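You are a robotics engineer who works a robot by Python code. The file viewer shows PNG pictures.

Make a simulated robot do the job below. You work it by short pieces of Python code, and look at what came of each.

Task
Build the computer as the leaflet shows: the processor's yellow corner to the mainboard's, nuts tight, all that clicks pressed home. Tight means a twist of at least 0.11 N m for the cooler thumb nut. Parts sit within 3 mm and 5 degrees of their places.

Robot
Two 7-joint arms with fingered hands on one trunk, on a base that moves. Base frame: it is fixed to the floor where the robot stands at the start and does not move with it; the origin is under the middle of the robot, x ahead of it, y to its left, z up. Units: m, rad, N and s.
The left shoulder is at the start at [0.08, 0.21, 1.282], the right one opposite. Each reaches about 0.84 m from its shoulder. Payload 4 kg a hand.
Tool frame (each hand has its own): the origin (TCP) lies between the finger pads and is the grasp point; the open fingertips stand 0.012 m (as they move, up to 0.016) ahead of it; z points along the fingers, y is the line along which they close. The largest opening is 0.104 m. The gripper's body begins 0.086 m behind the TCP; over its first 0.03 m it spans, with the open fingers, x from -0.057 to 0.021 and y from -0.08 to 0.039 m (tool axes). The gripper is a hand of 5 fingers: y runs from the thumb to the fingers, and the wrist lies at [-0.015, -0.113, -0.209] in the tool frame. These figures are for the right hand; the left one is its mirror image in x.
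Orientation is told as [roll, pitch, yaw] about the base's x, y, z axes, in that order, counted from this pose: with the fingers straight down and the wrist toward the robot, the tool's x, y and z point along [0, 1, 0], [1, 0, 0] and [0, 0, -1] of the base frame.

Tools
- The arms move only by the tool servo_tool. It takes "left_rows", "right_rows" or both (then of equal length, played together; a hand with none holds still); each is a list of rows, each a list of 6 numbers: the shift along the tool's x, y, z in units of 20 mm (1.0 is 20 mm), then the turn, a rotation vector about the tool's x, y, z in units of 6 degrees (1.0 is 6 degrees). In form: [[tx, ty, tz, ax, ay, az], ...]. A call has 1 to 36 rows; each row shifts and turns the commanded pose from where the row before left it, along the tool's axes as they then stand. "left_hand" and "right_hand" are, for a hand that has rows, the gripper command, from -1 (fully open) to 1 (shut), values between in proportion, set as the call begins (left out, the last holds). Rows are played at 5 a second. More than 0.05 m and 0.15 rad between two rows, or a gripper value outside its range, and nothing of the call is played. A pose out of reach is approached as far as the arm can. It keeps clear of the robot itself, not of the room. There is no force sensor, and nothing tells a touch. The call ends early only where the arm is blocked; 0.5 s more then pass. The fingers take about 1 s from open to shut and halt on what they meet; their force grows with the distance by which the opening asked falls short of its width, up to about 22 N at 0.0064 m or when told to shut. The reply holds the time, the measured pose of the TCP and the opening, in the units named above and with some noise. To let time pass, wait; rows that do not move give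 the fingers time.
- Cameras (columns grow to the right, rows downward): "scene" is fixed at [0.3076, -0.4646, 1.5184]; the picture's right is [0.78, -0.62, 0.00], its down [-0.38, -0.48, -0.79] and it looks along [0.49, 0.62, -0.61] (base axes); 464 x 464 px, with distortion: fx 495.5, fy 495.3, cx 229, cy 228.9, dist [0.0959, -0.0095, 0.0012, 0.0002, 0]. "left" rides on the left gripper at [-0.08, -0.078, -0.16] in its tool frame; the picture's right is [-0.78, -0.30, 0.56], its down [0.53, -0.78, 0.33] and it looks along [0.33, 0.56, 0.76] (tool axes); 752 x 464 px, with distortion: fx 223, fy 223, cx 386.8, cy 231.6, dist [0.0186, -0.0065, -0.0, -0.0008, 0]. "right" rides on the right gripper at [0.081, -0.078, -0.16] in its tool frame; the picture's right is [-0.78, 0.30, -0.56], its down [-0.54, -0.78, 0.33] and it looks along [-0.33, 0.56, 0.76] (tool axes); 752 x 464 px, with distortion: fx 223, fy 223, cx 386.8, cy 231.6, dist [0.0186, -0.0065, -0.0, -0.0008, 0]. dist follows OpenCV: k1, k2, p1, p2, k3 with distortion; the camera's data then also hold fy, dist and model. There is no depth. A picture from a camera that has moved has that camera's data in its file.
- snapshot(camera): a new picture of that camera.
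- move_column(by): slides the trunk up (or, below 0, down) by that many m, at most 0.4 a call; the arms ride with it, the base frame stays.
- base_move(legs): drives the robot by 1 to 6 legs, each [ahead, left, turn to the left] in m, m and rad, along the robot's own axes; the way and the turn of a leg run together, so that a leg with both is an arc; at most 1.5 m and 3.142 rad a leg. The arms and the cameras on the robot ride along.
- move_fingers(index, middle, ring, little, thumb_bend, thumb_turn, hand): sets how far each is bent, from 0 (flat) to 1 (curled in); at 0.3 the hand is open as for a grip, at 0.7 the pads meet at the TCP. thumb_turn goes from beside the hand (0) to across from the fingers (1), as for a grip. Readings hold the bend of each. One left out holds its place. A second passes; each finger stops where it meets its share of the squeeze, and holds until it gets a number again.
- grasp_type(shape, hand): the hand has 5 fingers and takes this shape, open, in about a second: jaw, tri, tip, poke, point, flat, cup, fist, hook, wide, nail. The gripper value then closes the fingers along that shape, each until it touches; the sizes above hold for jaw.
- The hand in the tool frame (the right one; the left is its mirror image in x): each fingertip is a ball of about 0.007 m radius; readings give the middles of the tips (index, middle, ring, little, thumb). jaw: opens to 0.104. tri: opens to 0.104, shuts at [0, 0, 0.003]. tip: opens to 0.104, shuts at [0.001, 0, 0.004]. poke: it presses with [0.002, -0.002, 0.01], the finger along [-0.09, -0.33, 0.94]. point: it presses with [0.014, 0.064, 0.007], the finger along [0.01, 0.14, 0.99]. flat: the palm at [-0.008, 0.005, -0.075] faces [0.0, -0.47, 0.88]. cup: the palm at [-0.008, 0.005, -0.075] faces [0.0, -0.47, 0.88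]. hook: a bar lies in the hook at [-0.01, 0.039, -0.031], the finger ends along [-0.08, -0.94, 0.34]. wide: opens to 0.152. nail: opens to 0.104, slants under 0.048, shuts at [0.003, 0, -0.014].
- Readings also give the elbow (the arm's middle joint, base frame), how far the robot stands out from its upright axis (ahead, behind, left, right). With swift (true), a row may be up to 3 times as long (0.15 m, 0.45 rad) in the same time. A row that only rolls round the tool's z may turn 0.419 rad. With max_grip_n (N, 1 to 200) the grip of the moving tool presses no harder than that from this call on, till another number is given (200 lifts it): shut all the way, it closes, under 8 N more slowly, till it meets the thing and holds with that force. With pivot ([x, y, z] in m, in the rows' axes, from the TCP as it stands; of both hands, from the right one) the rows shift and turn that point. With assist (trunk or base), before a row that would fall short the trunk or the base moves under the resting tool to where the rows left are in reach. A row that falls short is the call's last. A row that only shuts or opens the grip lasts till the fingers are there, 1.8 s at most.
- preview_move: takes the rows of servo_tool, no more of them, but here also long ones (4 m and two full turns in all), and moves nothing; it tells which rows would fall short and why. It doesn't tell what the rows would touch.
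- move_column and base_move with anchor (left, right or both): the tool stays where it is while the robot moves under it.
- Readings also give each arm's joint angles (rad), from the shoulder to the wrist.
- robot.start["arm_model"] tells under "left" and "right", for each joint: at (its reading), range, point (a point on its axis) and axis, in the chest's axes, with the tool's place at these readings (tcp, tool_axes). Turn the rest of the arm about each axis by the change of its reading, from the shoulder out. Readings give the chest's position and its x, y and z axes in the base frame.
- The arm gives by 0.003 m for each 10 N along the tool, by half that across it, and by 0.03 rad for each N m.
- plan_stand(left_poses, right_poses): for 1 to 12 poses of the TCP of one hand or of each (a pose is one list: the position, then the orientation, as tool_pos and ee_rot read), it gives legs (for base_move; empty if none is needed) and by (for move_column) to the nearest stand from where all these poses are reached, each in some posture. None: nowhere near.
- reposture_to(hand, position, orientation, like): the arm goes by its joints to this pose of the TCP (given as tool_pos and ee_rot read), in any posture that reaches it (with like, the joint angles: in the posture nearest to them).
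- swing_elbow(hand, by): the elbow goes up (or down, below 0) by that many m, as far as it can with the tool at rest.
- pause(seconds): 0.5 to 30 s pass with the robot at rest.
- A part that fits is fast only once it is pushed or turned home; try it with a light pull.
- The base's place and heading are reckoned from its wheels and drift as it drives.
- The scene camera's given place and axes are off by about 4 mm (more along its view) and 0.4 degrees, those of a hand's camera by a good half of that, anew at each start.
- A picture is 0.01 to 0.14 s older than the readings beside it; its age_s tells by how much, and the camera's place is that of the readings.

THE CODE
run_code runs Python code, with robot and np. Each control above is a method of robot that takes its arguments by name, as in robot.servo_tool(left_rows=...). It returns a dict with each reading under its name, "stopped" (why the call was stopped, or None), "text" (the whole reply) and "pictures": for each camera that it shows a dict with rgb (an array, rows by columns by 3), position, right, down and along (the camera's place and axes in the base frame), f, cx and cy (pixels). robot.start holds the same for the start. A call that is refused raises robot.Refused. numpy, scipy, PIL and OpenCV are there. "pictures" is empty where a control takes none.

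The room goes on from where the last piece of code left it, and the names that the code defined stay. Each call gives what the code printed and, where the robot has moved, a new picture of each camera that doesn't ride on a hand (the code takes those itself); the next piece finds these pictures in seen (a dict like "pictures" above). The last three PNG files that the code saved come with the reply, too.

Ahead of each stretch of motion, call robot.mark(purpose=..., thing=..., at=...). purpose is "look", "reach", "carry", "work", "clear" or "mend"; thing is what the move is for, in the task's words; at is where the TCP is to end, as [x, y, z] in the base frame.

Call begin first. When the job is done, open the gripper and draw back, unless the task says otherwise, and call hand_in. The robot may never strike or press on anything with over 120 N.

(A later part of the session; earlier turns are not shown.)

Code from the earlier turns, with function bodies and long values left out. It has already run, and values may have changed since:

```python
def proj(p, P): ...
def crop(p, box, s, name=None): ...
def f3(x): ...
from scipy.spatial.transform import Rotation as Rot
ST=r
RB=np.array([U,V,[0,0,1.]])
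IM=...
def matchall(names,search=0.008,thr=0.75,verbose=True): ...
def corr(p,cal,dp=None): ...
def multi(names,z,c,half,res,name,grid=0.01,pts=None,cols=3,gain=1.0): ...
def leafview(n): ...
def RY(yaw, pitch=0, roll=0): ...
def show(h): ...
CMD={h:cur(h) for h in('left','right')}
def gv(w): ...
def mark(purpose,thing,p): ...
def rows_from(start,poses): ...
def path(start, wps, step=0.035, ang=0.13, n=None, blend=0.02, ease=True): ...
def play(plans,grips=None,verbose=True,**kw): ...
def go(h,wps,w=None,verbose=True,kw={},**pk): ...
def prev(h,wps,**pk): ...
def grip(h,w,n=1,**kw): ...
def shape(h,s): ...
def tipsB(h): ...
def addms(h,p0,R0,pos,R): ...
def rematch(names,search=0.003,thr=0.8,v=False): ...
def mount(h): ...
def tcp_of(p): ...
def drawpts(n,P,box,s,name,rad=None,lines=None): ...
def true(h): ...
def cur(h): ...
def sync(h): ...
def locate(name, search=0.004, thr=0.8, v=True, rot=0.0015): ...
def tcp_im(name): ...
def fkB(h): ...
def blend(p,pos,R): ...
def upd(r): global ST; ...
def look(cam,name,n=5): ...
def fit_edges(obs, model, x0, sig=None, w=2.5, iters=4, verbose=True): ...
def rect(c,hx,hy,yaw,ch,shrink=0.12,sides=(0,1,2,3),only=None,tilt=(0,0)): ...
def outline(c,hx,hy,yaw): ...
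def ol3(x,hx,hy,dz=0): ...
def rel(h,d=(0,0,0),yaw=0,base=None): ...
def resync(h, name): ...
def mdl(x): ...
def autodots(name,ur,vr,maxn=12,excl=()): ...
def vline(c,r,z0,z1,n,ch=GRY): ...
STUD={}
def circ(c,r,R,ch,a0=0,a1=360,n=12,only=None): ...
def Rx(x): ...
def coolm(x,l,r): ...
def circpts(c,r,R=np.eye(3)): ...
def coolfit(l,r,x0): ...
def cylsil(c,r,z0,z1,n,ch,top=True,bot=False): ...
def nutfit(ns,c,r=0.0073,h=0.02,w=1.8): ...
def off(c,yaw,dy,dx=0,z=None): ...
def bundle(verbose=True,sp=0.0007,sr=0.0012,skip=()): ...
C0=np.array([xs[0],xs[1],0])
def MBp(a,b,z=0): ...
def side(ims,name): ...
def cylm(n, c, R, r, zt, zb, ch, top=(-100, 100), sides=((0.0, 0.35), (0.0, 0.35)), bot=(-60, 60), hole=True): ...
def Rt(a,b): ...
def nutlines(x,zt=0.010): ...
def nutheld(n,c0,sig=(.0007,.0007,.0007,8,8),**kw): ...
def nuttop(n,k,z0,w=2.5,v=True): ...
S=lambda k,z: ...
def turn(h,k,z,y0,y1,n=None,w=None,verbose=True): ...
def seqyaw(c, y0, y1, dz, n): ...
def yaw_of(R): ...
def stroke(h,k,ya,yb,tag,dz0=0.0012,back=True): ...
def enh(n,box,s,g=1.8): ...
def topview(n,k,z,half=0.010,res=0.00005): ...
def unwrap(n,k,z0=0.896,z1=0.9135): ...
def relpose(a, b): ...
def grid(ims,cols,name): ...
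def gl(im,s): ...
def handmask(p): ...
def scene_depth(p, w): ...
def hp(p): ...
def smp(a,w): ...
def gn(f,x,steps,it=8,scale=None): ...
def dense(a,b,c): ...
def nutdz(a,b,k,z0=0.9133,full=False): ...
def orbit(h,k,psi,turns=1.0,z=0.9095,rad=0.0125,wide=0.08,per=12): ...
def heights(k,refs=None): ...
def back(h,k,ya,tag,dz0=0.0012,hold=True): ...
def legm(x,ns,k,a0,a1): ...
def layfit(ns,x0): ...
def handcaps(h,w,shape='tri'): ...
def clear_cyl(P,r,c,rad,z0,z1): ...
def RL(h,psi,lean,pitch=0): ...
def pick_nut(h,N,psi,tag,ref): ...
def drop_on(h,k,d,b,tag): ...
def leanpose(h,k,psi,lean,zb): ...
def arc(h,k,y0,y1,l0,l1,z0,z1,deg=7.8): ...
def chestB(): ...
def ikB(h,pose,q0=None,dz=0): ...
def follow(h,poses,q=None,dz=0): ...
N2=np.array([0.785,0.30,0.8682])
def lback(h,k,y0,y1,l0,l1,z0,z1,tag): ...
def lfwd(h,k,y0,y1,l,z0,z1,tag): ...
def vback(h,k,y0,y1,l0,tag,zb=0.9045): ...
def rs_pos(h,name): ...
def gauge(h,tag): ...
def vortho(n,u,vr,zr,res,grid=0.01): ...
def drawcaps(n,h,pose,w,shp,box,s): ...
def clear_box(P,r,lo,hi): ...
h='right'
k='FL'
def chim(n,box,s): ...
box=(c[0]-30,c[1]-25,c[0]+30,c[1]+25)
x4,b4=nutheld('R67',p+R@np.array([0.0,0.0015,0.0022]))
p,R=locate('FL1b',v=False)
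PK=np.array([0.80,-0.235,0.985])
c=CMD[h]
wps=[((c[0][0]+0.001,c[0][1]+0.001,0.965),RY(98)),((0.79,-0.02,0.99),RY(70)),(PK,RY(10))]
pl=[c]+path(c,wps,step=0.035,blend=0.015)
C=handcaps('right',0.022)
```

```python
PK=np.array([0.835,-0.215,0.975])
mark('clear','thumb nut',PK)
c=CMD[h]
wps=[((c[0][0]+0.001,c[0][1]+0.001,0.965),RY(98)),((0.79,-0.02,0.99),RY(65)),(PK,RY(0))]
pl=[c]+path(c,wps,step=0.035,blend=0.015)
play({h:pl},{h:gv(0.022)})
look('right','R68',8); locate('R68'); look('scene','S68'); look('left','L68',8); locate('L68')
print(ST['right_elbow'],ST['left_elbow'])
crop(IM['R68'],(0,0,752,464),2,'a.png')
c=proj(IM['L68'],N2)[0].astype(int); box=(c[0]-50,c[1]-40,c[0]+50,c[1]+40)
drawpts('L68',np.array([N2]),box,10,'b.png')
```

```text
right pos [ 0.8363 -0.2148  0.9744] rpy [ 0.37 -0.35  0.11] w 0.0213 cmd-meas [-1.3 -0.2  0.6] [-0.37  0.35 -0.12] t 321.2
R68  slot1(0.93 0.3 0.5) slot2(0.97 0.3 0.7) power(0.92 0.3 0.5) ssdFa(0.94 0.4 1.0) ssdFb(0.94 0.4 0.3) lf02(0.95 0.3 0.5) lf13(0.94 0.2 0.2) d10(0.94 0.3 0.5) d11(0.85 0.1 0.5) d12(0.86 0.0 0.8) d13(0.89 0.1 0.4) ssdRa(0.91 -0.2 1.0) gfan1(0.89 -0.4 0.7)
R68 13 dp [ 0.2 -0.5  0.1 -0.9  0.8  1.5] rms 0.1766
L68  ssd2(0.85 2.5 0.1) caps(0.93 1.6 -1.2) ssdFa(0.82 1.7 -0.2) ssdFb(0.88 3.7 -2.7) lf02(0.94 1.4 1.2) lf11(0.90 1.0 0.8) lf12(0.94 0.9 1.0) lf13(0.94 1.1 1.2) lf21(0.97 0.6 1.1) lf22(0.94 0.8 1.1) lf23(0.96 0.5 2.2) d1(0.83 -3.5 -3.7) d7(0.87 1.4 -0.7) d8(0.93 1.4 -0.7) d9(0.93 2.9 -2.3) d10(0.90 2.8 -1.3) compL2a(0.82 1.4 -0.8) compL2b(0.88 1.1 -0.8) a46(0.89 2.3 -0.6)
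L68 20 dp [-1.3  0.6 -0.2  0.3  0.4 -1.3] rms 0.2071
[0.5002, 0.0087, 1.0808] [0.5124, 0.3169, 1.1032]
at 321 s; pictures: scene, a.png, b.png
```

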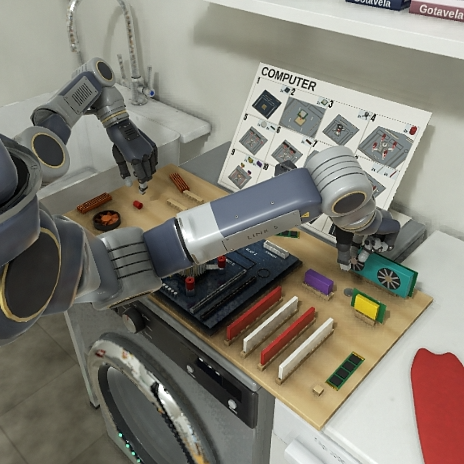

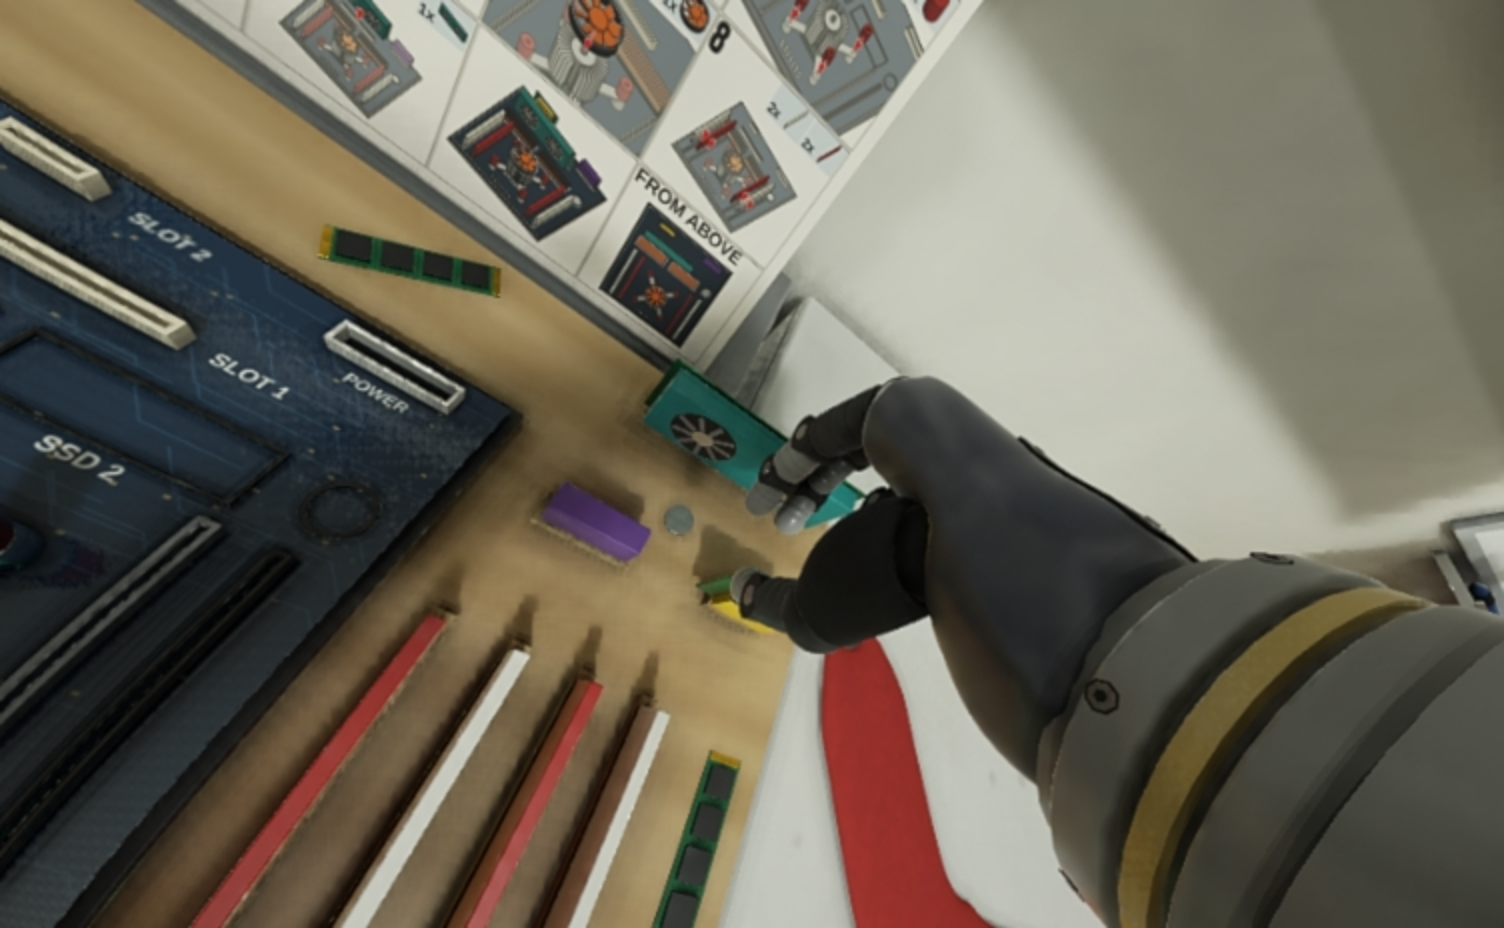

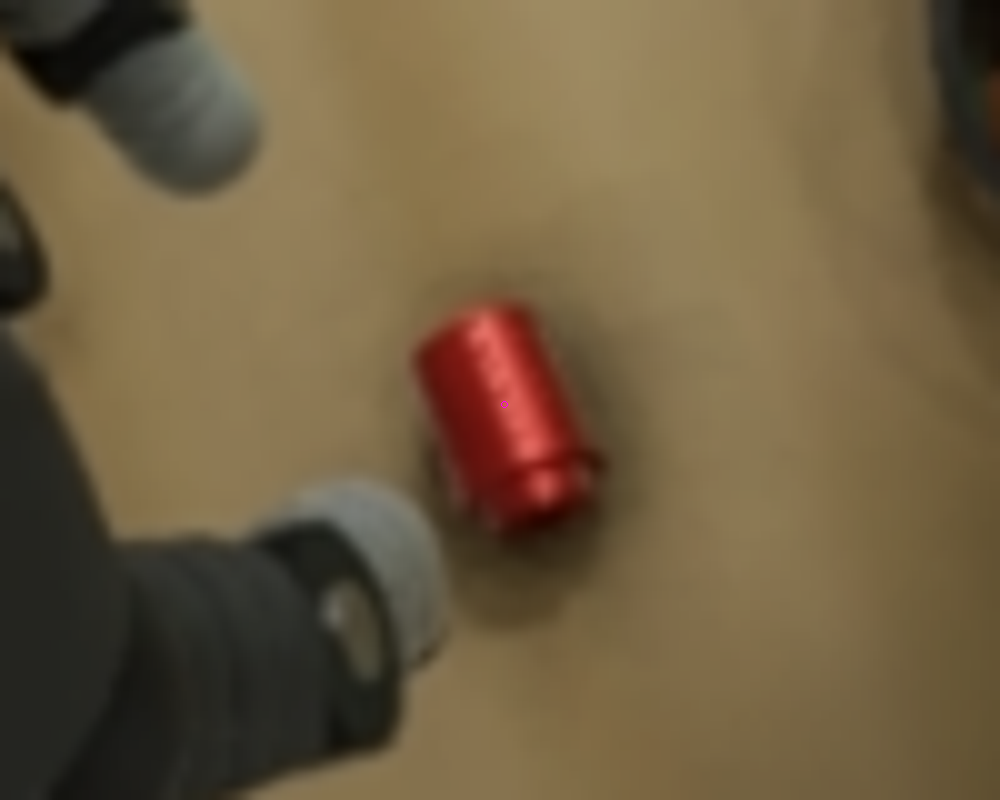

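```python
def Rlay(yaw): return Rot.from_euler('z',yaw,degrees=True).as_matrix()@Rot.from_euler('y',90,degrees=True).as_matrix()
def laym(ns):
    def m(x):
        R=Rlay(x[3]); c=np.array(x[:3]); E=[]
        for n in ns:
            d=R.T@(c-IM[n]['position']); a=np.degrees(np.arctan2(d[1],d[0]))
            E+=cylm(n,c,R,0.0073,0.010,-0.007,(1,-1.3,0),top=None,sides=((0.1,0.9),(0.1,0.9)),bot=None,hole=False)
            s=180 if d[2]>0 else 0
            for e in circ(c+R[:,2]*0.010,0.0070,R,(1,-1.3,0),a+s-60,a+s+60,5,[n]): E.append((e[0],e[1],e[2],R[:,2],e[4]))
        return E
    return m
xl=fit_edges(['L68'],laym(['L68']),[0.785,0.30,0.8683,-90],(.003,.003,.0002,10),w=2.5,iters=5)
def cyllines(c,R,r=0.0073,zs=(0.010,-0.007)): return [circpts(c+R[:,2]*z,r,R) for z in zs]+[circpts(c-R[:,2]*0.010,0.0052,R)]
drawpts('L68',np.array([xl[:3]]),box,10,'b.png',lines=cyllines(xl[:3],Rlay(xl[3])))
print(ST['left_fingertips'],ST['left_gripper_width'],ST['left_bend'])
psi=xl[3]+90
Rp=RL('left',psi,-45); pc=xl[:3]+Rlay(xl[3])[:,2]*0.001+[0,0,0.0018]
Pp=pc-Rp[:,2]*0.0035
wps=[((0.785,0.295,0.935),RL('left',-45,-18)),(Pp+[0,-0.006,0.03],Rp),(Pp,Rp)]
r=prev('left',wps); pl=path(CMD['left'],wps); print(follow('left',pl))
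```

```text
fit [  0.7849   0.3022   0.8683 -89.1422] sd [2.0000e-04 2.0000e-04 2.0000e-04 1.9429e+00] n 19 rms 0.2527
[[0.0, 0.0221, 0.0045], [0.0081, -0.0041, -0.0463], [0.0248, -0.0067, -0.0549], [0.037, -0.0075, -0.0615], [0.0007, -0.0227, 0.003]] 0.0304 [0.58, 0.93, 0.95, 0.97, 0.59, 1.0]
every row is in reach
left fingertips at the last pose, as now bent (base frame): [[0.758, 0.412, 0.869], [0.737, 0.378, 0.911], [0.732, 0.383, 0.929], [0.731, 0.387, 0.942], [0.713, 0.404, 0.87]]
('.................', array([-0.93,  0.49,  1.07,  1.33, -1.17, -0.88, -0.07]), array([0.3753, 0.1256, 1.0118]))
at 321 s; pictures: scene, b.png
```

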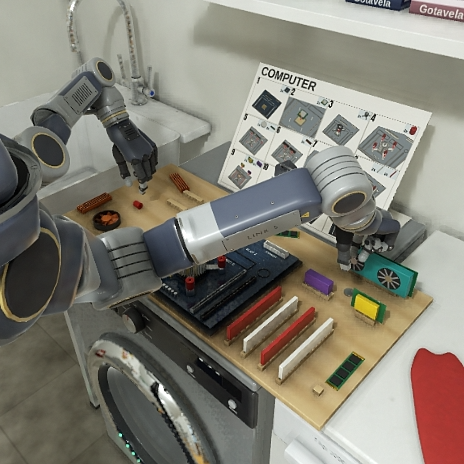

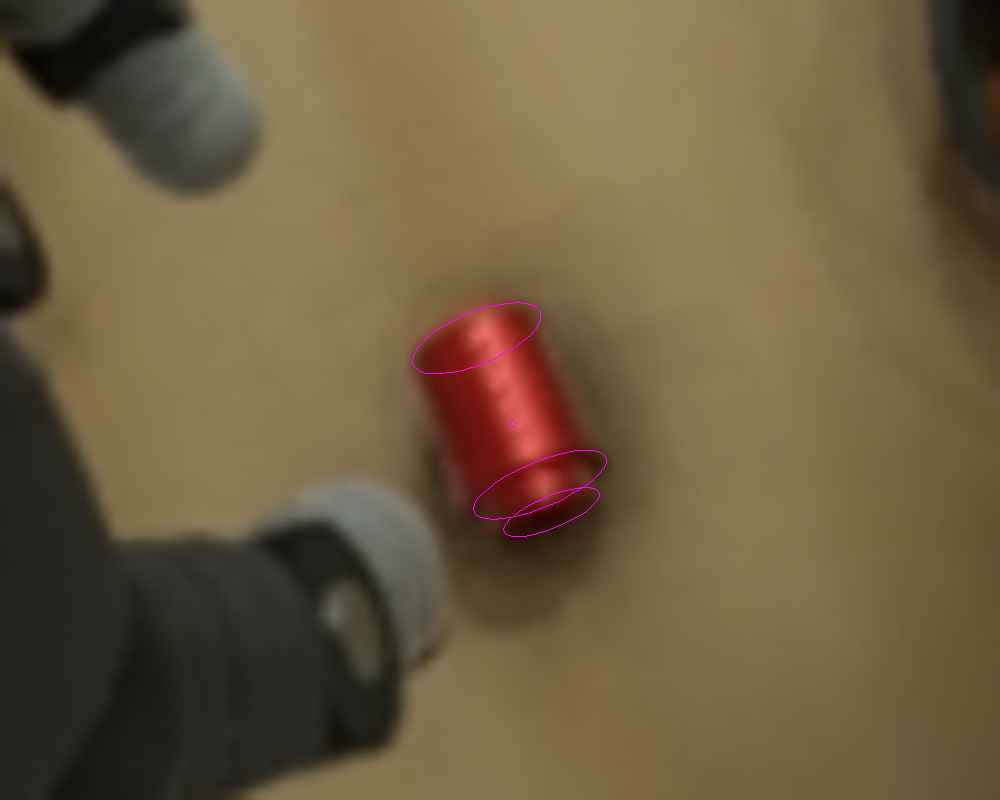

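```python
h='left'
resync(h,'L68')
mark('mend','thumb nut',Pp)
wps=[((0.785,0.295,0.93),RL('left',-45,-18)),(Pp+[0,-0.002,0.022],Rp)]
go(h,wps,w=0.026)
look(h,'L69',8); print(locate('L69')); look('scene','S69')
print(ST['left_elbow'],ST['right_elbow'],ST['left_fingertips'])
xl2=fit_edges(['L68','L69'],laym(['L68']),xl,(.003,.003,.0002,10),w=2.5,iters=2)
c=proj(IM['L69'],xl[:3])[0].astype(int); box=(c[0]-50,c[1]-50,c[0]+70,c[1]+40)
drawpts('L69',np.array([xl[:3]]),box,10,'b.png',lines=cyllines(xl[:3],Rlay(xl[3])))
crop(IM['L69'],(0,0,752,464),2,'a.png')
```

```text
resync [ 0.7  1.3 -0.3] [ 0.05 -0.27  0.02]
left pos [0.7865 0.2954 0.8951] rpy [44.82 -0.28  0.81] w 0.0249 cmd-meas [-1.5  1.4 -0.6] [0.18 0.28 0.05] t 324.8
L69  a46(0.88 1.5 0.6)
few marks ['a46']
None
[0.3573, 0.1653, 1.017] [0.4993, 0.0125, 1.0829] [[-0.0006, 0.0195, 0.0045], [0.0086, -0.0043, -0.0474], [0.0248, -0.0067, -0.0549], [0.037, -0.0075, -0.0615], [0.0, -0.0203, 0.0028]]
fit [  0.7849   0.3022   0.8683 -89.62  ] sd [2.0000e-04 1.0000e-04 2.0000e-04 1.9145e+00] n 18 rms 0.2108
at 325 s; pictures: scene, b.png, a.png
```

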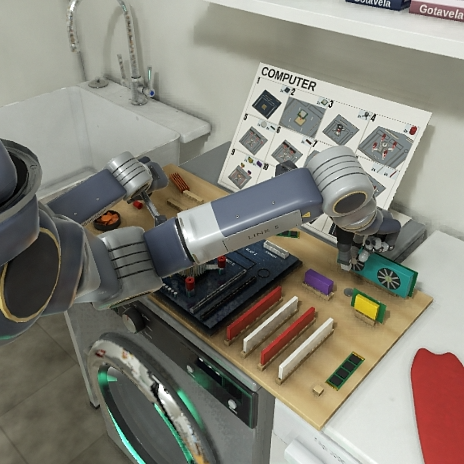

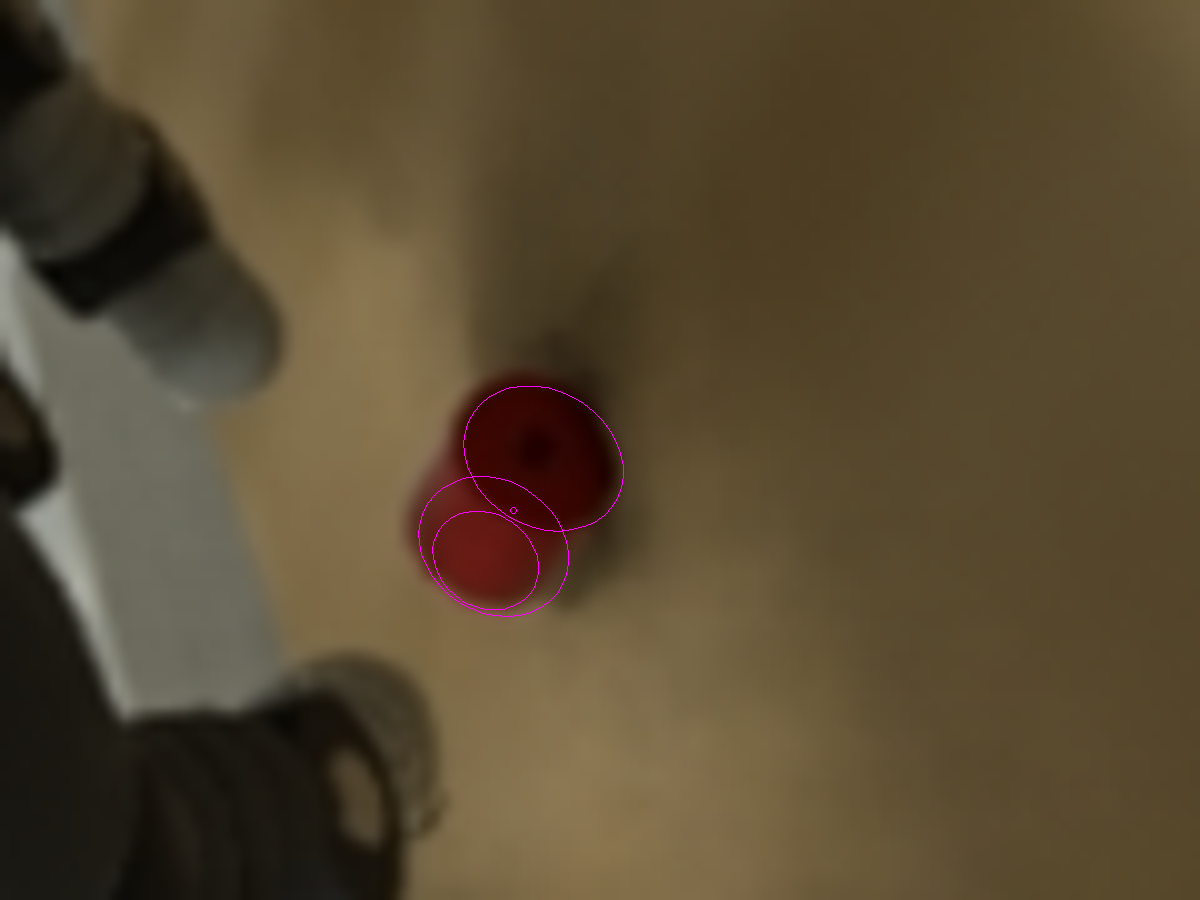

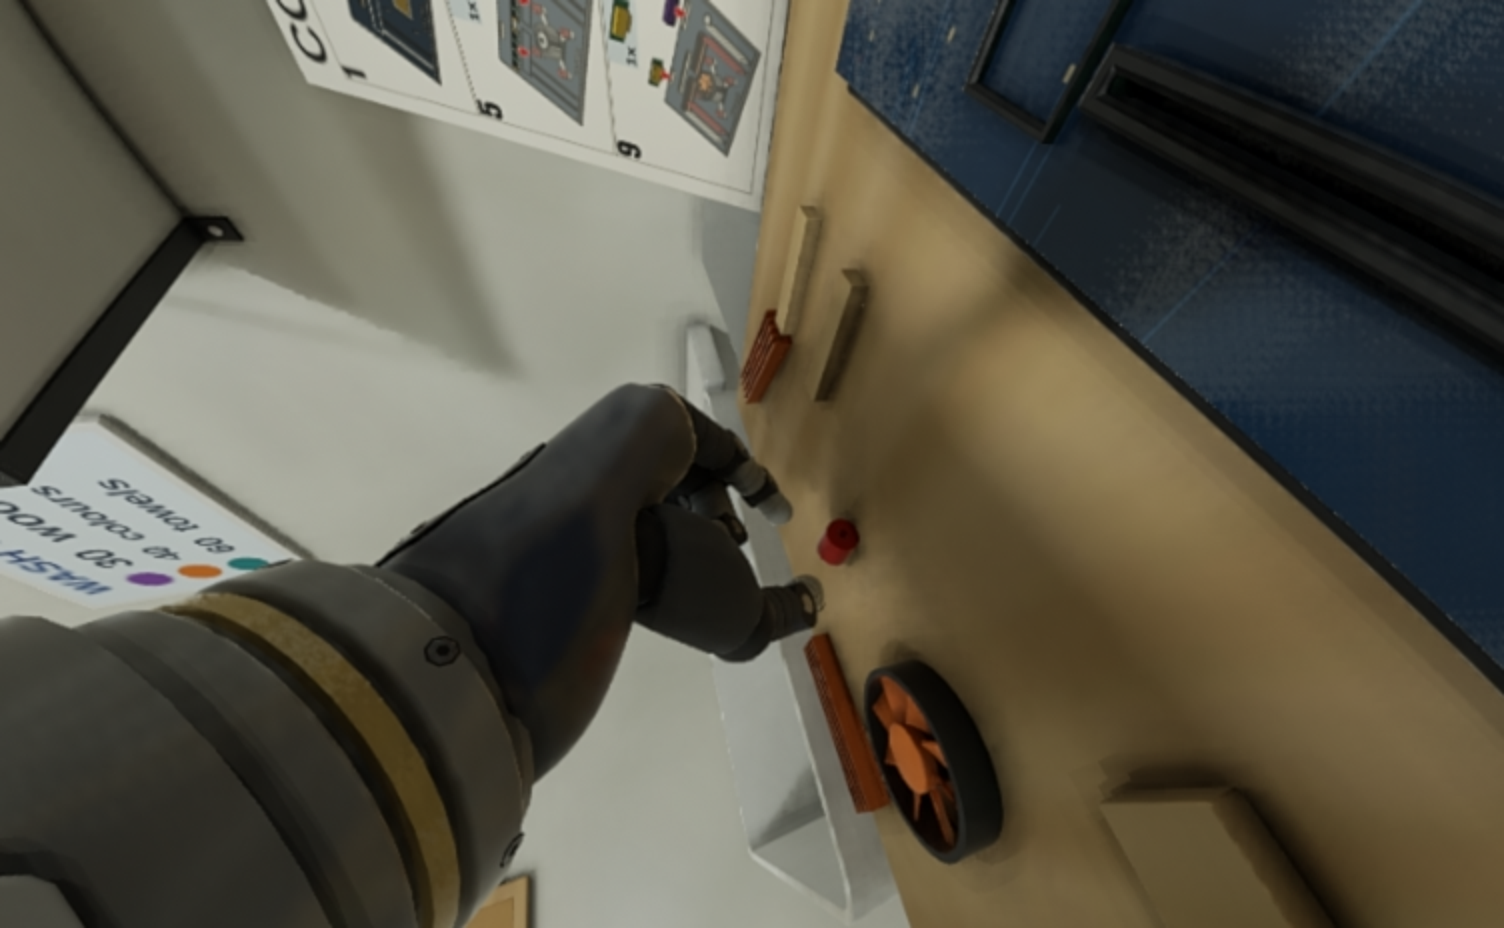

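```python
def m69(x): return cylm('L69',np.array(x[:3]),Rlay(x[3]),0.0073,0.010,-0.007,(1,-1.3,0),top=(120,240),sides=((0.1,0.9),(0.1,0.9)),bot=(120,240),hole=True)
x9=fit_edges(['L69'],m69,[xl[0]+0.001,xl[1],xl[2]+0.0005,-89.3],(.002,.0007,.002,3),w=2.5,iters=5)
drawpts('L69',np.array([x9[:3]]),box,10,'b.png',lines=cyllines(x9[:3],Rlay(x9[3])))
p,R=tcp_im('L69'); print(f3(p),f3(CMD[h][0]),'nut-tcp',np.round((x9[:3]-p)*1e3,1),'expected',np.round((xl[:3]-CMD[h][0])*1e3,1))
```

```text
fit [  0.7864   0.3022   0.8686 -93.9713] sd [3.00e-04 7.00e-04 3.00e-04 9.62e-01] n 29 rms 0.2964
[0.7865 0.2954 0.8951] [0.7849 0.2968 0.8946] nut-tcp [ -0.    6.8 -26.5] expected [ -0.1   5.5 -26.3]
at 325 s; pictures: b.png
```

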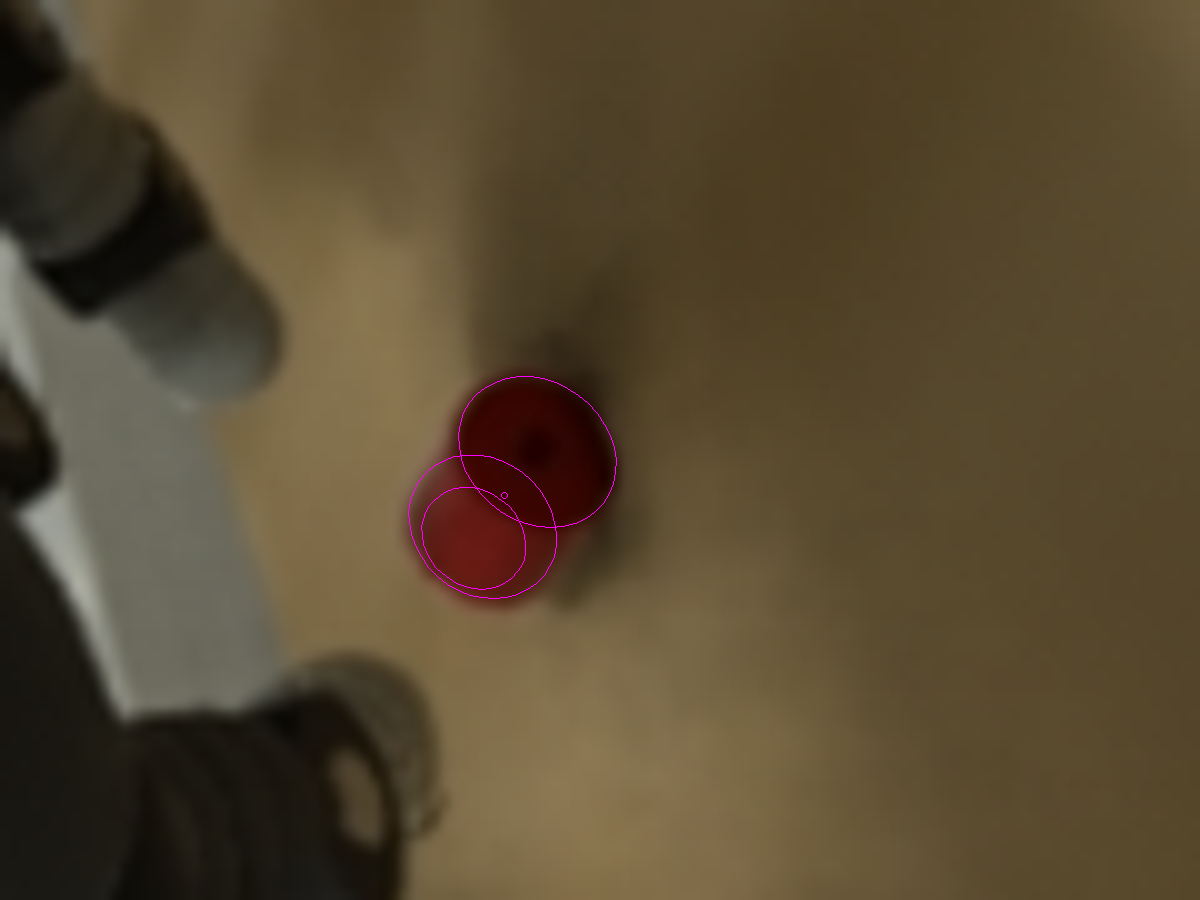

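```python
psi=0; Rp=RL('left',psi,-45); pc=xl[:3]+np.array([0.0002,-0.0005,0.0018]); Pp=pc-Rp[:,2]*0.0035
go(h,[(Pp,Rp)],step=0.007,verbose=True)
grip(h,0.0,max_grip_n=5,verbose=False)
look(h,'L70',8); print(np.round(np.array(ST[h+'_fingertips'])[[0,4]]*1e3,1).tolist(),ST[h+'_gripper_width'])
p,R=tcp_im('L70')
def mheld(n,Rn):  # nut axis near Rn's z; x = centre, two tilts
    return lambda x: cylm(n,np.array(x[:3]),Rn@Rt(x[3],x[4]),0.0073,0.010,-0.0075,(1,-1.3,0),top=(120,240),sides=((0.1,0.4),(0.1,0.4)),bot=(140,220),hole=True)
c=proj(IM['L70'],p+R[:,2]*0.0035)[0].astype(int); box=(c[0]-35,c[1]-30,c[0]+35,c[1]+30)
enh('L70',box,14,1.5).save('a.png')
```

```text
left pos [0.7853 0.2987 0.8728] rpy [44.87 -0.08 -0.22] w 0.0249 cmd-meas [-0.2  0.5 -0.2] [0.13 0.08 0.22] t 326.2
[[-1.5, 10.6, 3.6], [0.6, -14.1, 3.1]] 0.0112
at 328 s; pictures: scene, a.png
```

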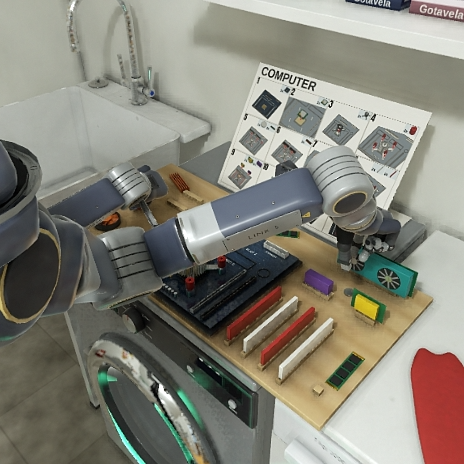

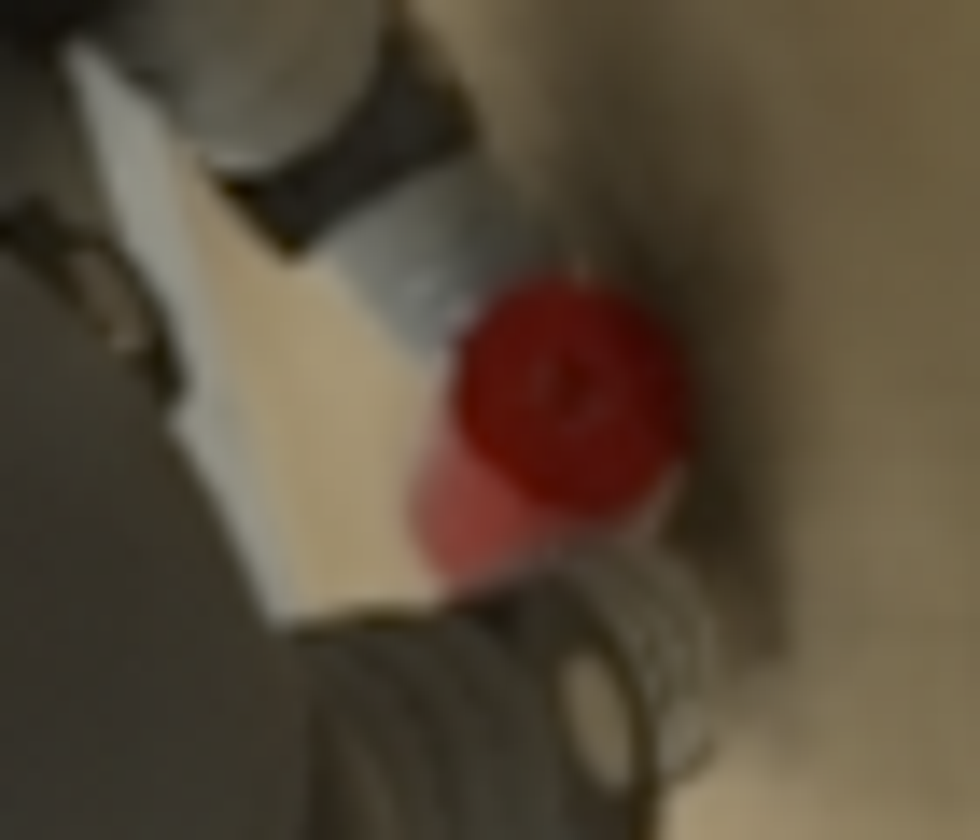

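```python
def heldfit(n,ct,at,sig=(.001,.001,.001,6,6),v=True):
    # ct, at: centre and axis in the tool frame -> refined
    p,R=tcp_im(n); a=R@np.array(at); e=np.cross(R[:,1],a); e/=np.linalg.norm(e); Rn=np.c_[e,np.cross(a,e),a]
    x=fit_edges([n],mheld(n,Rn),np.r_[p+R@np.array(ct),0,0],sig,w=2.5,iters=5,verbose=v); Rw=Rn@Rt(x[3],x[4])
    ct2,at2=R.T@(x[:3]-p),R.T@Rw[:,2]
    print(n,'tool centre',np.round(ct2*1e3,1),'axis',np.round(at2,3),'world',f3(x[:3]),np.round(Rw[:,2],3))
    return ct2,at2,x[:3],Rw
p,R=tcp_im('L70'); ct,at,cw,Rw=heldfit('L70',R.T@(xl[:3]-CMD[h][0])+[0,-0.001,0],R.T@np.array([0,-1,0]))
im0=drawpts('L70',None,box,10,None,lines=cyllines(cw,Rw))
k='NL'; mark('carry','thumb nut',S(k,0.908))
go(h,[rel(h,(0,0,0.03))],step=0.012)
look(h,'L71',8); print(np.round(np.array(ST[h+'_fingertips'])[[0,4]]*1e3,1).tolist(),ST[h+'_gripper_width'])
ct1,at1,cw,Rw=heldfit('L71',ct,at)
side([im0,drawpts('L71',None,box,10,None,lines=cyllines(cw,Rw))],'a.png')
```

```text
fit [ 0.7833  0.3016  0.8693  8.0609 -2.9943] sd [6.0000e-04 9.0000e-04 6.0000e-04 3.1053e+00 3.1451e+00] n 14 rms 0.2634
L70 tool centre [-0.1 -1.8  5.3] axis [-0.665 -0.136 -0.735] world [0.7833 0.3016 0.8693] [-0.14  -0.989  0.051]
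left pos [0.7852 0.2987 0.902 ] rpy [44.84 -0.09 -0.25] w 0.0109 cmd-meas [-0.1  0.5  0.6] [0.16 0.09 0.25] t 329.0
[[-1.5, 10.6, 3.6], [0.6, -14.1, 3.1]] 0.0109
fit [ 0.7838  0.3018  0.8985 -3.5225  4.8473] sd [5.0000e-04 8.0000e-04 4.0000e-04 1.4987e+00 1.6150e+00] n 31 rms 0.3359
L71 tool centre [-0.3 -1.4  4.6] axis [-0.729 -0.075 -0.68 ] world [0.7838 0.3018 0.8985] [-0.079 -0.996 -0.032]
at 329 s; pictures: scene, a.png
```

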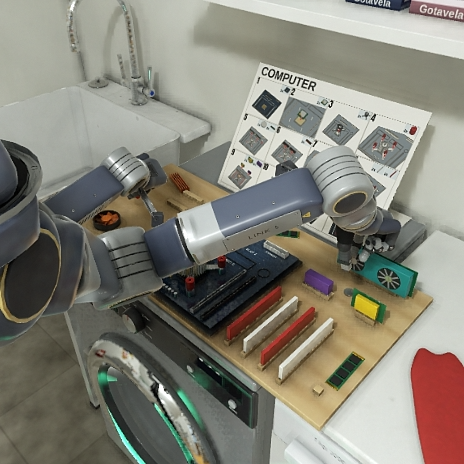

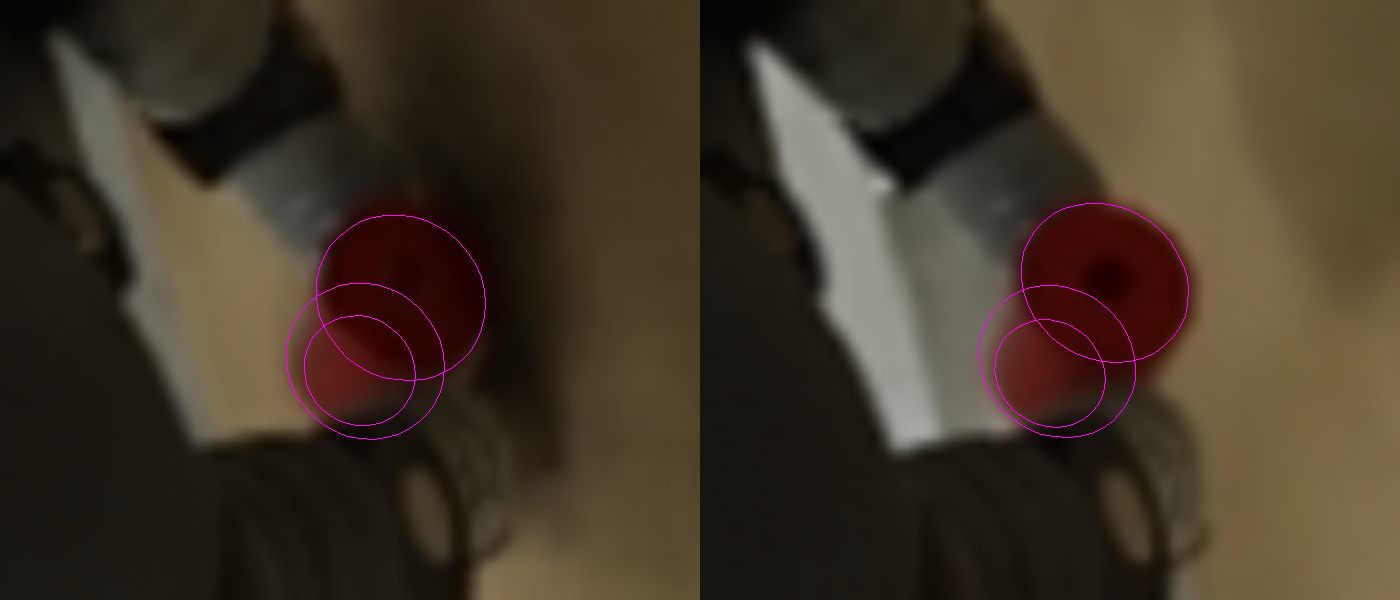

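```python
for psi in (10,25,40):
    Rq=RL('left',psi,45)
    wps=[((0.77,0.26,0.95),RL('left',psi*0.3,-20)),((0.675,0.11,0.965),RL('left',psi,38)),(S('NL',0.945),Rq),(S('NL',0.925),Rq)]
    pl=path(CMD[h],wps); print(psi,len(pl)); r=robot.preview_move(left_rows=rows_from(CMD[h],pl)); print(r['text'][:400]); print(follow(h,pl))
wps2=[(S('NL',0.95),Rq),leanpose(h,'NL',107,22,0.94),leanpose(h,'NL',107,22,0.905),leanpose(h,'NL',50,22,0.905),leanpose(h,'NL',-9,22,0.905)]
r=robot.preview_move(left_rows=rows_from(CMD[h],wps+wps2)); print(r['text'][:900])
pl2=path(CMD[h],wps+wps2[:3]); print(follow(h,pl2))
print(ST['right_joint angles'],f3(RB@np.array(ST['right_elbow'])))
```

```text
10 15
every row is in reach
left fingertips at the last pose, as now bent (base frame): [[0.658, 0.166, 0.923], [0.63, 0.207, 0.957], [0.622, 0.222, 0.95], [0.617, 0.234, 0.947], [0.632, 0.16, 0.923]]
('...............', array([-1.57,  0.79,  2.14,  1.93,  0.32, -1.23, -0.43]), array([0.2927, 0.0203, 1.078 ]))
25 16
every row is in reach
left fingertips at the last pose, as now bent (base frame): [[0.657, 0.169, 0.923], [0.62, 0.201, 0.956], [0.608, 0.213, 0.95], [0.6, 0.224, 0.946], [0.635, 0.156, 0.923]]
('................', array([-1.85,  0.83,  2.23,  1.98,  0.26, -0.86, -0.16]), array([0.232 , 0.025 , 1.0875]))
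40 16
every row is in reach
left fingertips at the last pose, as now bent (base frame): [[0.656, 0.172, 0.923], [0.612, 0.193, 0.957], [0.598, 0.202, 0.95], [0.587, 0.21, 0.947], [0.638, 0.153, 0.923]]
('................', array([-1.85,  1.07,  2.27,  1.97,  0.15, -0.52, -0.14]), array([ 0.2215, -0.0139,  1.1483]))
Traceback (most recent call last):
  File "code106", line 6, in <module>
    r=robot.preview_move(left_rows=rows_from(CMD[h],wps+wps2)); print(r['text'][:900])
                                   ~~~~~~~~~^^^^^^^^^^^^^^^^^
  File "code13", line 20, in rows_from
    rows.append([float(x) for x in np.r_[R.T@(p2-p)/0.02,Rot.from_matrix(R.T@R2).as_rotvec()/np.radians(6)]]); p,R=p2,R2
                                              ~~^~
TypeError: unsupported operand type(s) for -: 'tuple' and 'tuple'
at 329 s; pictures: scene
```

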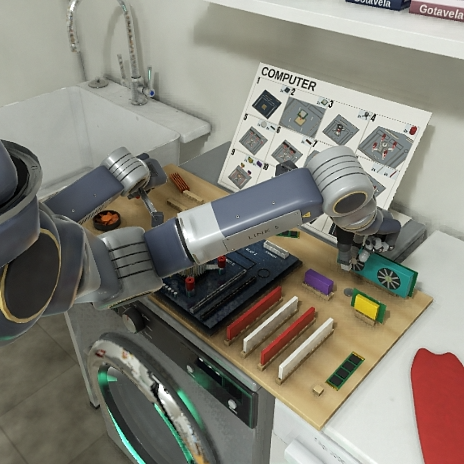

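```python
psi=10; Rq=RL('left',psi,45)
wps=[(np.array((0.77,0.26,0.95)),RL('left',psi*0.3,-20)),(np.array((0.675,0.11,0.965)),RL('left',psi,38)),(S('NL',0.945),Rq),(S('NL',0.925),Rq)]
wps2=[(S('NL',0.95),Rq),leanpose(h,'NL',60,22,0.94),leanpose(h,'NL',107,22,0.94),leanpose(h,'NL',107,22,0.905),leanpose(h,'NL',50,22,0.905),leanpose(h,'NL',-9,22,0.905)]
r=robot.preview_move(left_rows=rows_from(CMD[h],wps+wps2)); print(r['text'][:1200])
print(ST['right_joint angles'],f3(RB@np.array(ST['right_elbow'])),ST['left_joint angles'])
print([ (j['range']) for j in robot.start['arm_model']['left']['joints']] if 'joints' in robot.start['arm_model']['left'] else robot.start['arm_model']['left'])
```

```text
left hand would fall short: row 7, 8, 9 (row 7: the arm would meet the other arm; short by 0.001 m and 0.628 rad; another posture of the arm reaches the last pose; with assist the robot looks for a place from which the rows are in reach)
left fingertips at the last pose, as now bent (base frame): [[0.657, 0.165, 0.905], [0.644, 0.196, 0.954], [0.641, 0.213, 0.955], [0.64, 0.227, 0.957], [0.631, 0.166, 0.906]]
[-0.492, 0.869, 1.037, 1.44, -0.384, -1.339, -0.606] [ 0.4976 -0.0586  1.0808] [-0.972, 0.522, 1.119, 1.428, -1.119, -0.901, -0.204]
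{'at': [0.51697, 0.99606, -0.41539, 1.75685, 0.48311, -1.97048, 0.19652], 'range': [[-1.8675, 1.8675], [-1.15192, 2.16421], [-2.56563, 2.56563], [0.03491, 2.56563], [-2.86234, 2.86234], [-2.00713, 2.00713], [-3.00197, 3.00197]], 'point': [[0.0764, 0.2095, 0.0704], [0.0766, 0.2095, 0.0004], [0.1424, 0.2469, -0.0484], [0.2833, 0.3362, -0.1775], [0.3131, 0.3111, -0.0875], [0.4117, 0.2743, 0.0873], [0.4541, 0.2744, 0.0315]], 'axis': [[-0.0026, -0.0004, 1.0], [0.4943, -0.8693, 0.001], [-0.731, -0.4151, 0.5416], [0.2625, -0.9037, -0.3383], [-0.4837, 0.1802, -0.8565], [-0.1554, -0.9807, -0.1185], [-0.6052, -0.0003, 0.7961]], 'slides': [False, False, False, False, False, False, False], 'tcp': [0.5261, 0.2594, -0.1215], 'tool_axes': [[-0.0001, 1.0, 0.0003], [1.0, 0.0001, 0.0043], [0.0043, 0.0003, -1.0]]}
at 329 s; pictures: scene
```

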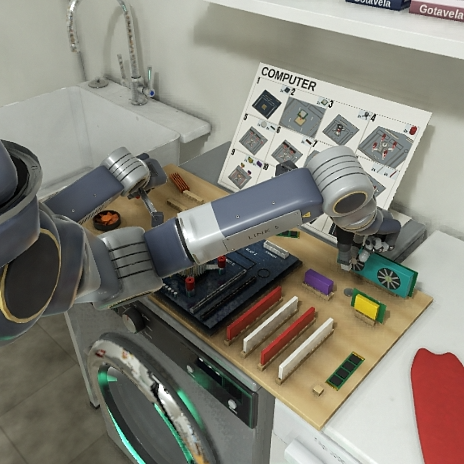

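```python
plL=path(CMD['left'],wps,step=0.03,ang=0.11)
plR=path(CMD['right'],[(np.array((0.723,-0.30,0.955)),RY(88))],n=len(plL))
print(len(plL))
r=robot.preview_move(left_rows=rows_from(CMD['left'],plL),right_rows=rows_from(CMD['right'],plR)); print(r['text'][:700])
print(follow('right',plR))
rl=rows_from(CMD['left'],plL+wps2); rr=rows_from(CMD['right'],plR+[plR[-1]]*len(wps2))
r=robot.preview_move(left_rows=rl,right_rows=rr); print(r['text'][:700])
C=handcaps('left',0.011,'tip')
print([round(clear_cyl(p+C[:,:3]@R.T,C[:,3],C0,0.0283,0.88,0.9327)*1e3) for p,R in plL])
print([f3(p+R@np.array([-0.08,-0.078,-0.16])) for p,R in plL[:8]])
```

```text
18
every row is in reach
left fingertips at the last pose, as now bent (base frame): [[0.657, 0.166, 0.923], [0.63, 0.207, 0.956], [0.622, 0.221, 0.95], [0.617, 0.234, 0.947], [0.632, 0.159, 0.923]]
right fingertips at the last pose, as now bent (base frame): [[0.749, -0.18, 0.95], [0.765, -0.179, 0.95], [0.785, -0.202, 1.01], [0.796, -0.203, 1.016], [0.761, -0.216, 0.951]]
('..................', array([-0.04,  1.28,  1.54,  1.05, -0.93, -1.99, -2.5 ]), array([ 0.5955, -0.1488,  1.1947]))
every row is in reach
left fingertips at the last pose, as now bent (base frame): [[0.657, 0.165, 0.905], [0.644, 0.196, 0.954], [0.641, 0.213, 0.955], [0.64, 0.227, 0.957], [0.631, 0.166, 0.906]]
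right fingertips at the last pose, as now bent (base frame): [[0.749, -0.18, 0.95], [0.765, -0.179, 0.95], [0.785, -0.202, 1.01], [0.796, -0.203, 1.016], [0.761, -0.216, 0.951]]
[160, 161, 165, 171, 175, 168, 158, 146, 131, 115, 100, 85, 73, 59, 45, 23, 12, 11]
[array([0.7065, 0.1281, 0.9691]), array([0.7052, 0.1258, 0.9902]), array([0.7033, 0.1242, 1.0177]), array([0.7013, 0.1243, 1.0443]), array([0.6986, 0.1254, 1.0691]), array([0.6904, 0.1236, 1.0851]), array([0.6804, 0.1218, 1.0978]), array([0.6702, 0.1211, 1.1089])]
at 329 s; pictures: scene
```

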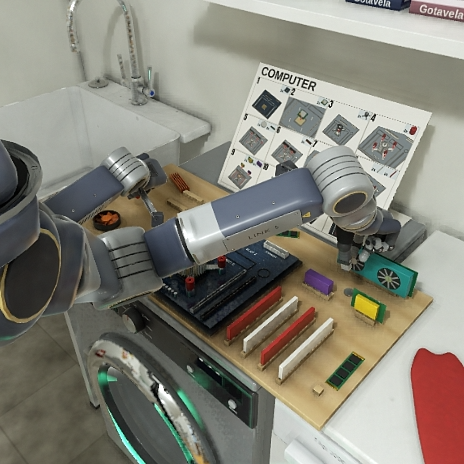

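```python
play({'left':plL,'right':plR})
look('left','L72',10); p,R=locate('L72'); look('scene','S72',10); look('right','R72',8); locate('R72')
print(ST['left_elbow'],ST['right_elbow'],np.round(np.array(ST[h+'_fingertips'])[[0,4]]*1e3,1).tolist())
ct2,at2,cw,Rw=heldfit('L72',ct1,at1)
b=cw-Rw[:,2]*0.0103; print('bottom',f3(b),STUD[k])
IM['tmp']=dict(IM['L72']); IM['tmp']['rgb']=255*(np.clip(IM['L72']['rgb'],0,255)/255)**(1/1.6)
c=proj(IM['S72'],S(k,0.91))[0].astype(int); bs=(c[0]-25,c[1]-30,c[0]+25,c[1]+20)
side([drawpts('tmp',np.array([S(k,0.9052),S(k,0.8914)]),box,13,None,lines=cyllines(cw,Rw)),drawpts('S72',np.array([S(k,0.9052),S(k,0.8914)]),bs,16,None,lines=cyllines(cw,Rw))],'a.png')
crop(IM['R72'],(0,0,752,464),2,'b.png')
```

```text
left pos [0.6625 0.0736 0.9253] rpy [-44.88  -0.16   9.84] w 0.0109 cmd-meas [ 1.1  1.5 -0.3] [-0.14  0.13  0.16] t 333.8
right pos [ 0.7245 -0.3013  0.9544] rpy [-0.15 -0.3  88.14] w 0.0213 cmd-meas [-1.5  1.3  0.6] [-0.3   0.16 -0.14] t 333.8
L72  slot1(0.93 0.6 -0.7) slot2(0.82 0.3 -0.3) power(0.94 0.6 0.5) caps(0.91 0.1 -0.5) ssdFa(0.88 0.8 -1.0) ssdFb(0.91 0.7 -1.3) lf00(0.95 0.1 -0.3) lf01(0.95 0.0 -0.0) lf02(0.95 0.1 -0.0) lf10(0.96 -0.1 -0.4) lf11(0.97 -0.1 -0.3) lf12(0.93 0.0 -0.4) lf13(0.92 0.2 -0.3) d1(0.85 0.7 -0.6) d9(0.94 0.8 -0.5) d11(0.98 0.8 -0.3) d12(0.87 0.3 0.1) d13(0.86 1.5 -1.9) a46(0.88 0.4 -0.3) a47(0.92 -0.5 -0.4) a48(0.87 0.5 -0.1) a49(0.89 1.3 -0.5) a50(0.82 1.7 2.5) bar2(0.90 0.8 0.2) gfan1(0.91 0.4 0.3) gfan2(0.85 0.3 0.5)
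L72 25 dp [-0.5  0.4 -0.5  0.1 -1.  -0.3] rms 0.1886
R72  ssd2(0.83 1.0 1.2) slot1(0.82 0.9 1.5) slot2(0.80 -0.2 2.4) ssd1(0.94 0.9 2.3) lf00(0.95 0.9 1.5) lf01(0.96 0.7 1.3) lf10(0.96 1.1 1.3) lf11(0.97 1.0 1.1) lf12(0.94 0.8 0.5) lf20(0.96 1.4 1.3) lf21(0.97 1.4 1.2) lf22(0.94 1.3 0.6) lf23(0.94 0.9 0.2) d6(0.81 -0.6 -2.4) d9(0.83 -0.3 1.7) d10(0.91 1.0 -3.5) d11(0.87 0.4 1.5) d13(0.96 -1.2 2.2) a46(0.88 2.4 1.4) a47(0.90 -0.1 3.0) ssdRa(0.84 -2.0 0.3)
R72 18 dp [ 0.8 -0.4 -0.2 -1.4  0.8  1. ] rms 0.316
[0.2868, 0.0552, 1.0852] [0.6078, -0.0699, 1.187] [[-1.5, 10.6, 3.6], [0.6, -14.1, 3.1]]
fit [ 0.6611  0.0704  0.9223  0.3209 -1.9249] sd [4.0000e-04 3.0000e-04 8.0000e-04 1.2211e+00 1.2125e+00] n 40 rms 0.3187
L72 tool centre [-0.6 -1.7  4.2] axis [-0.706 -0.08  -0.704] world [0.6611 0.0704 0.9223] [-0.082 -0.017  0.996]
bottom [0.662  0.0706 0.9121] [0.66360152 0.07508977]
at 334 s; pictures: scene, a.png, b.png
```

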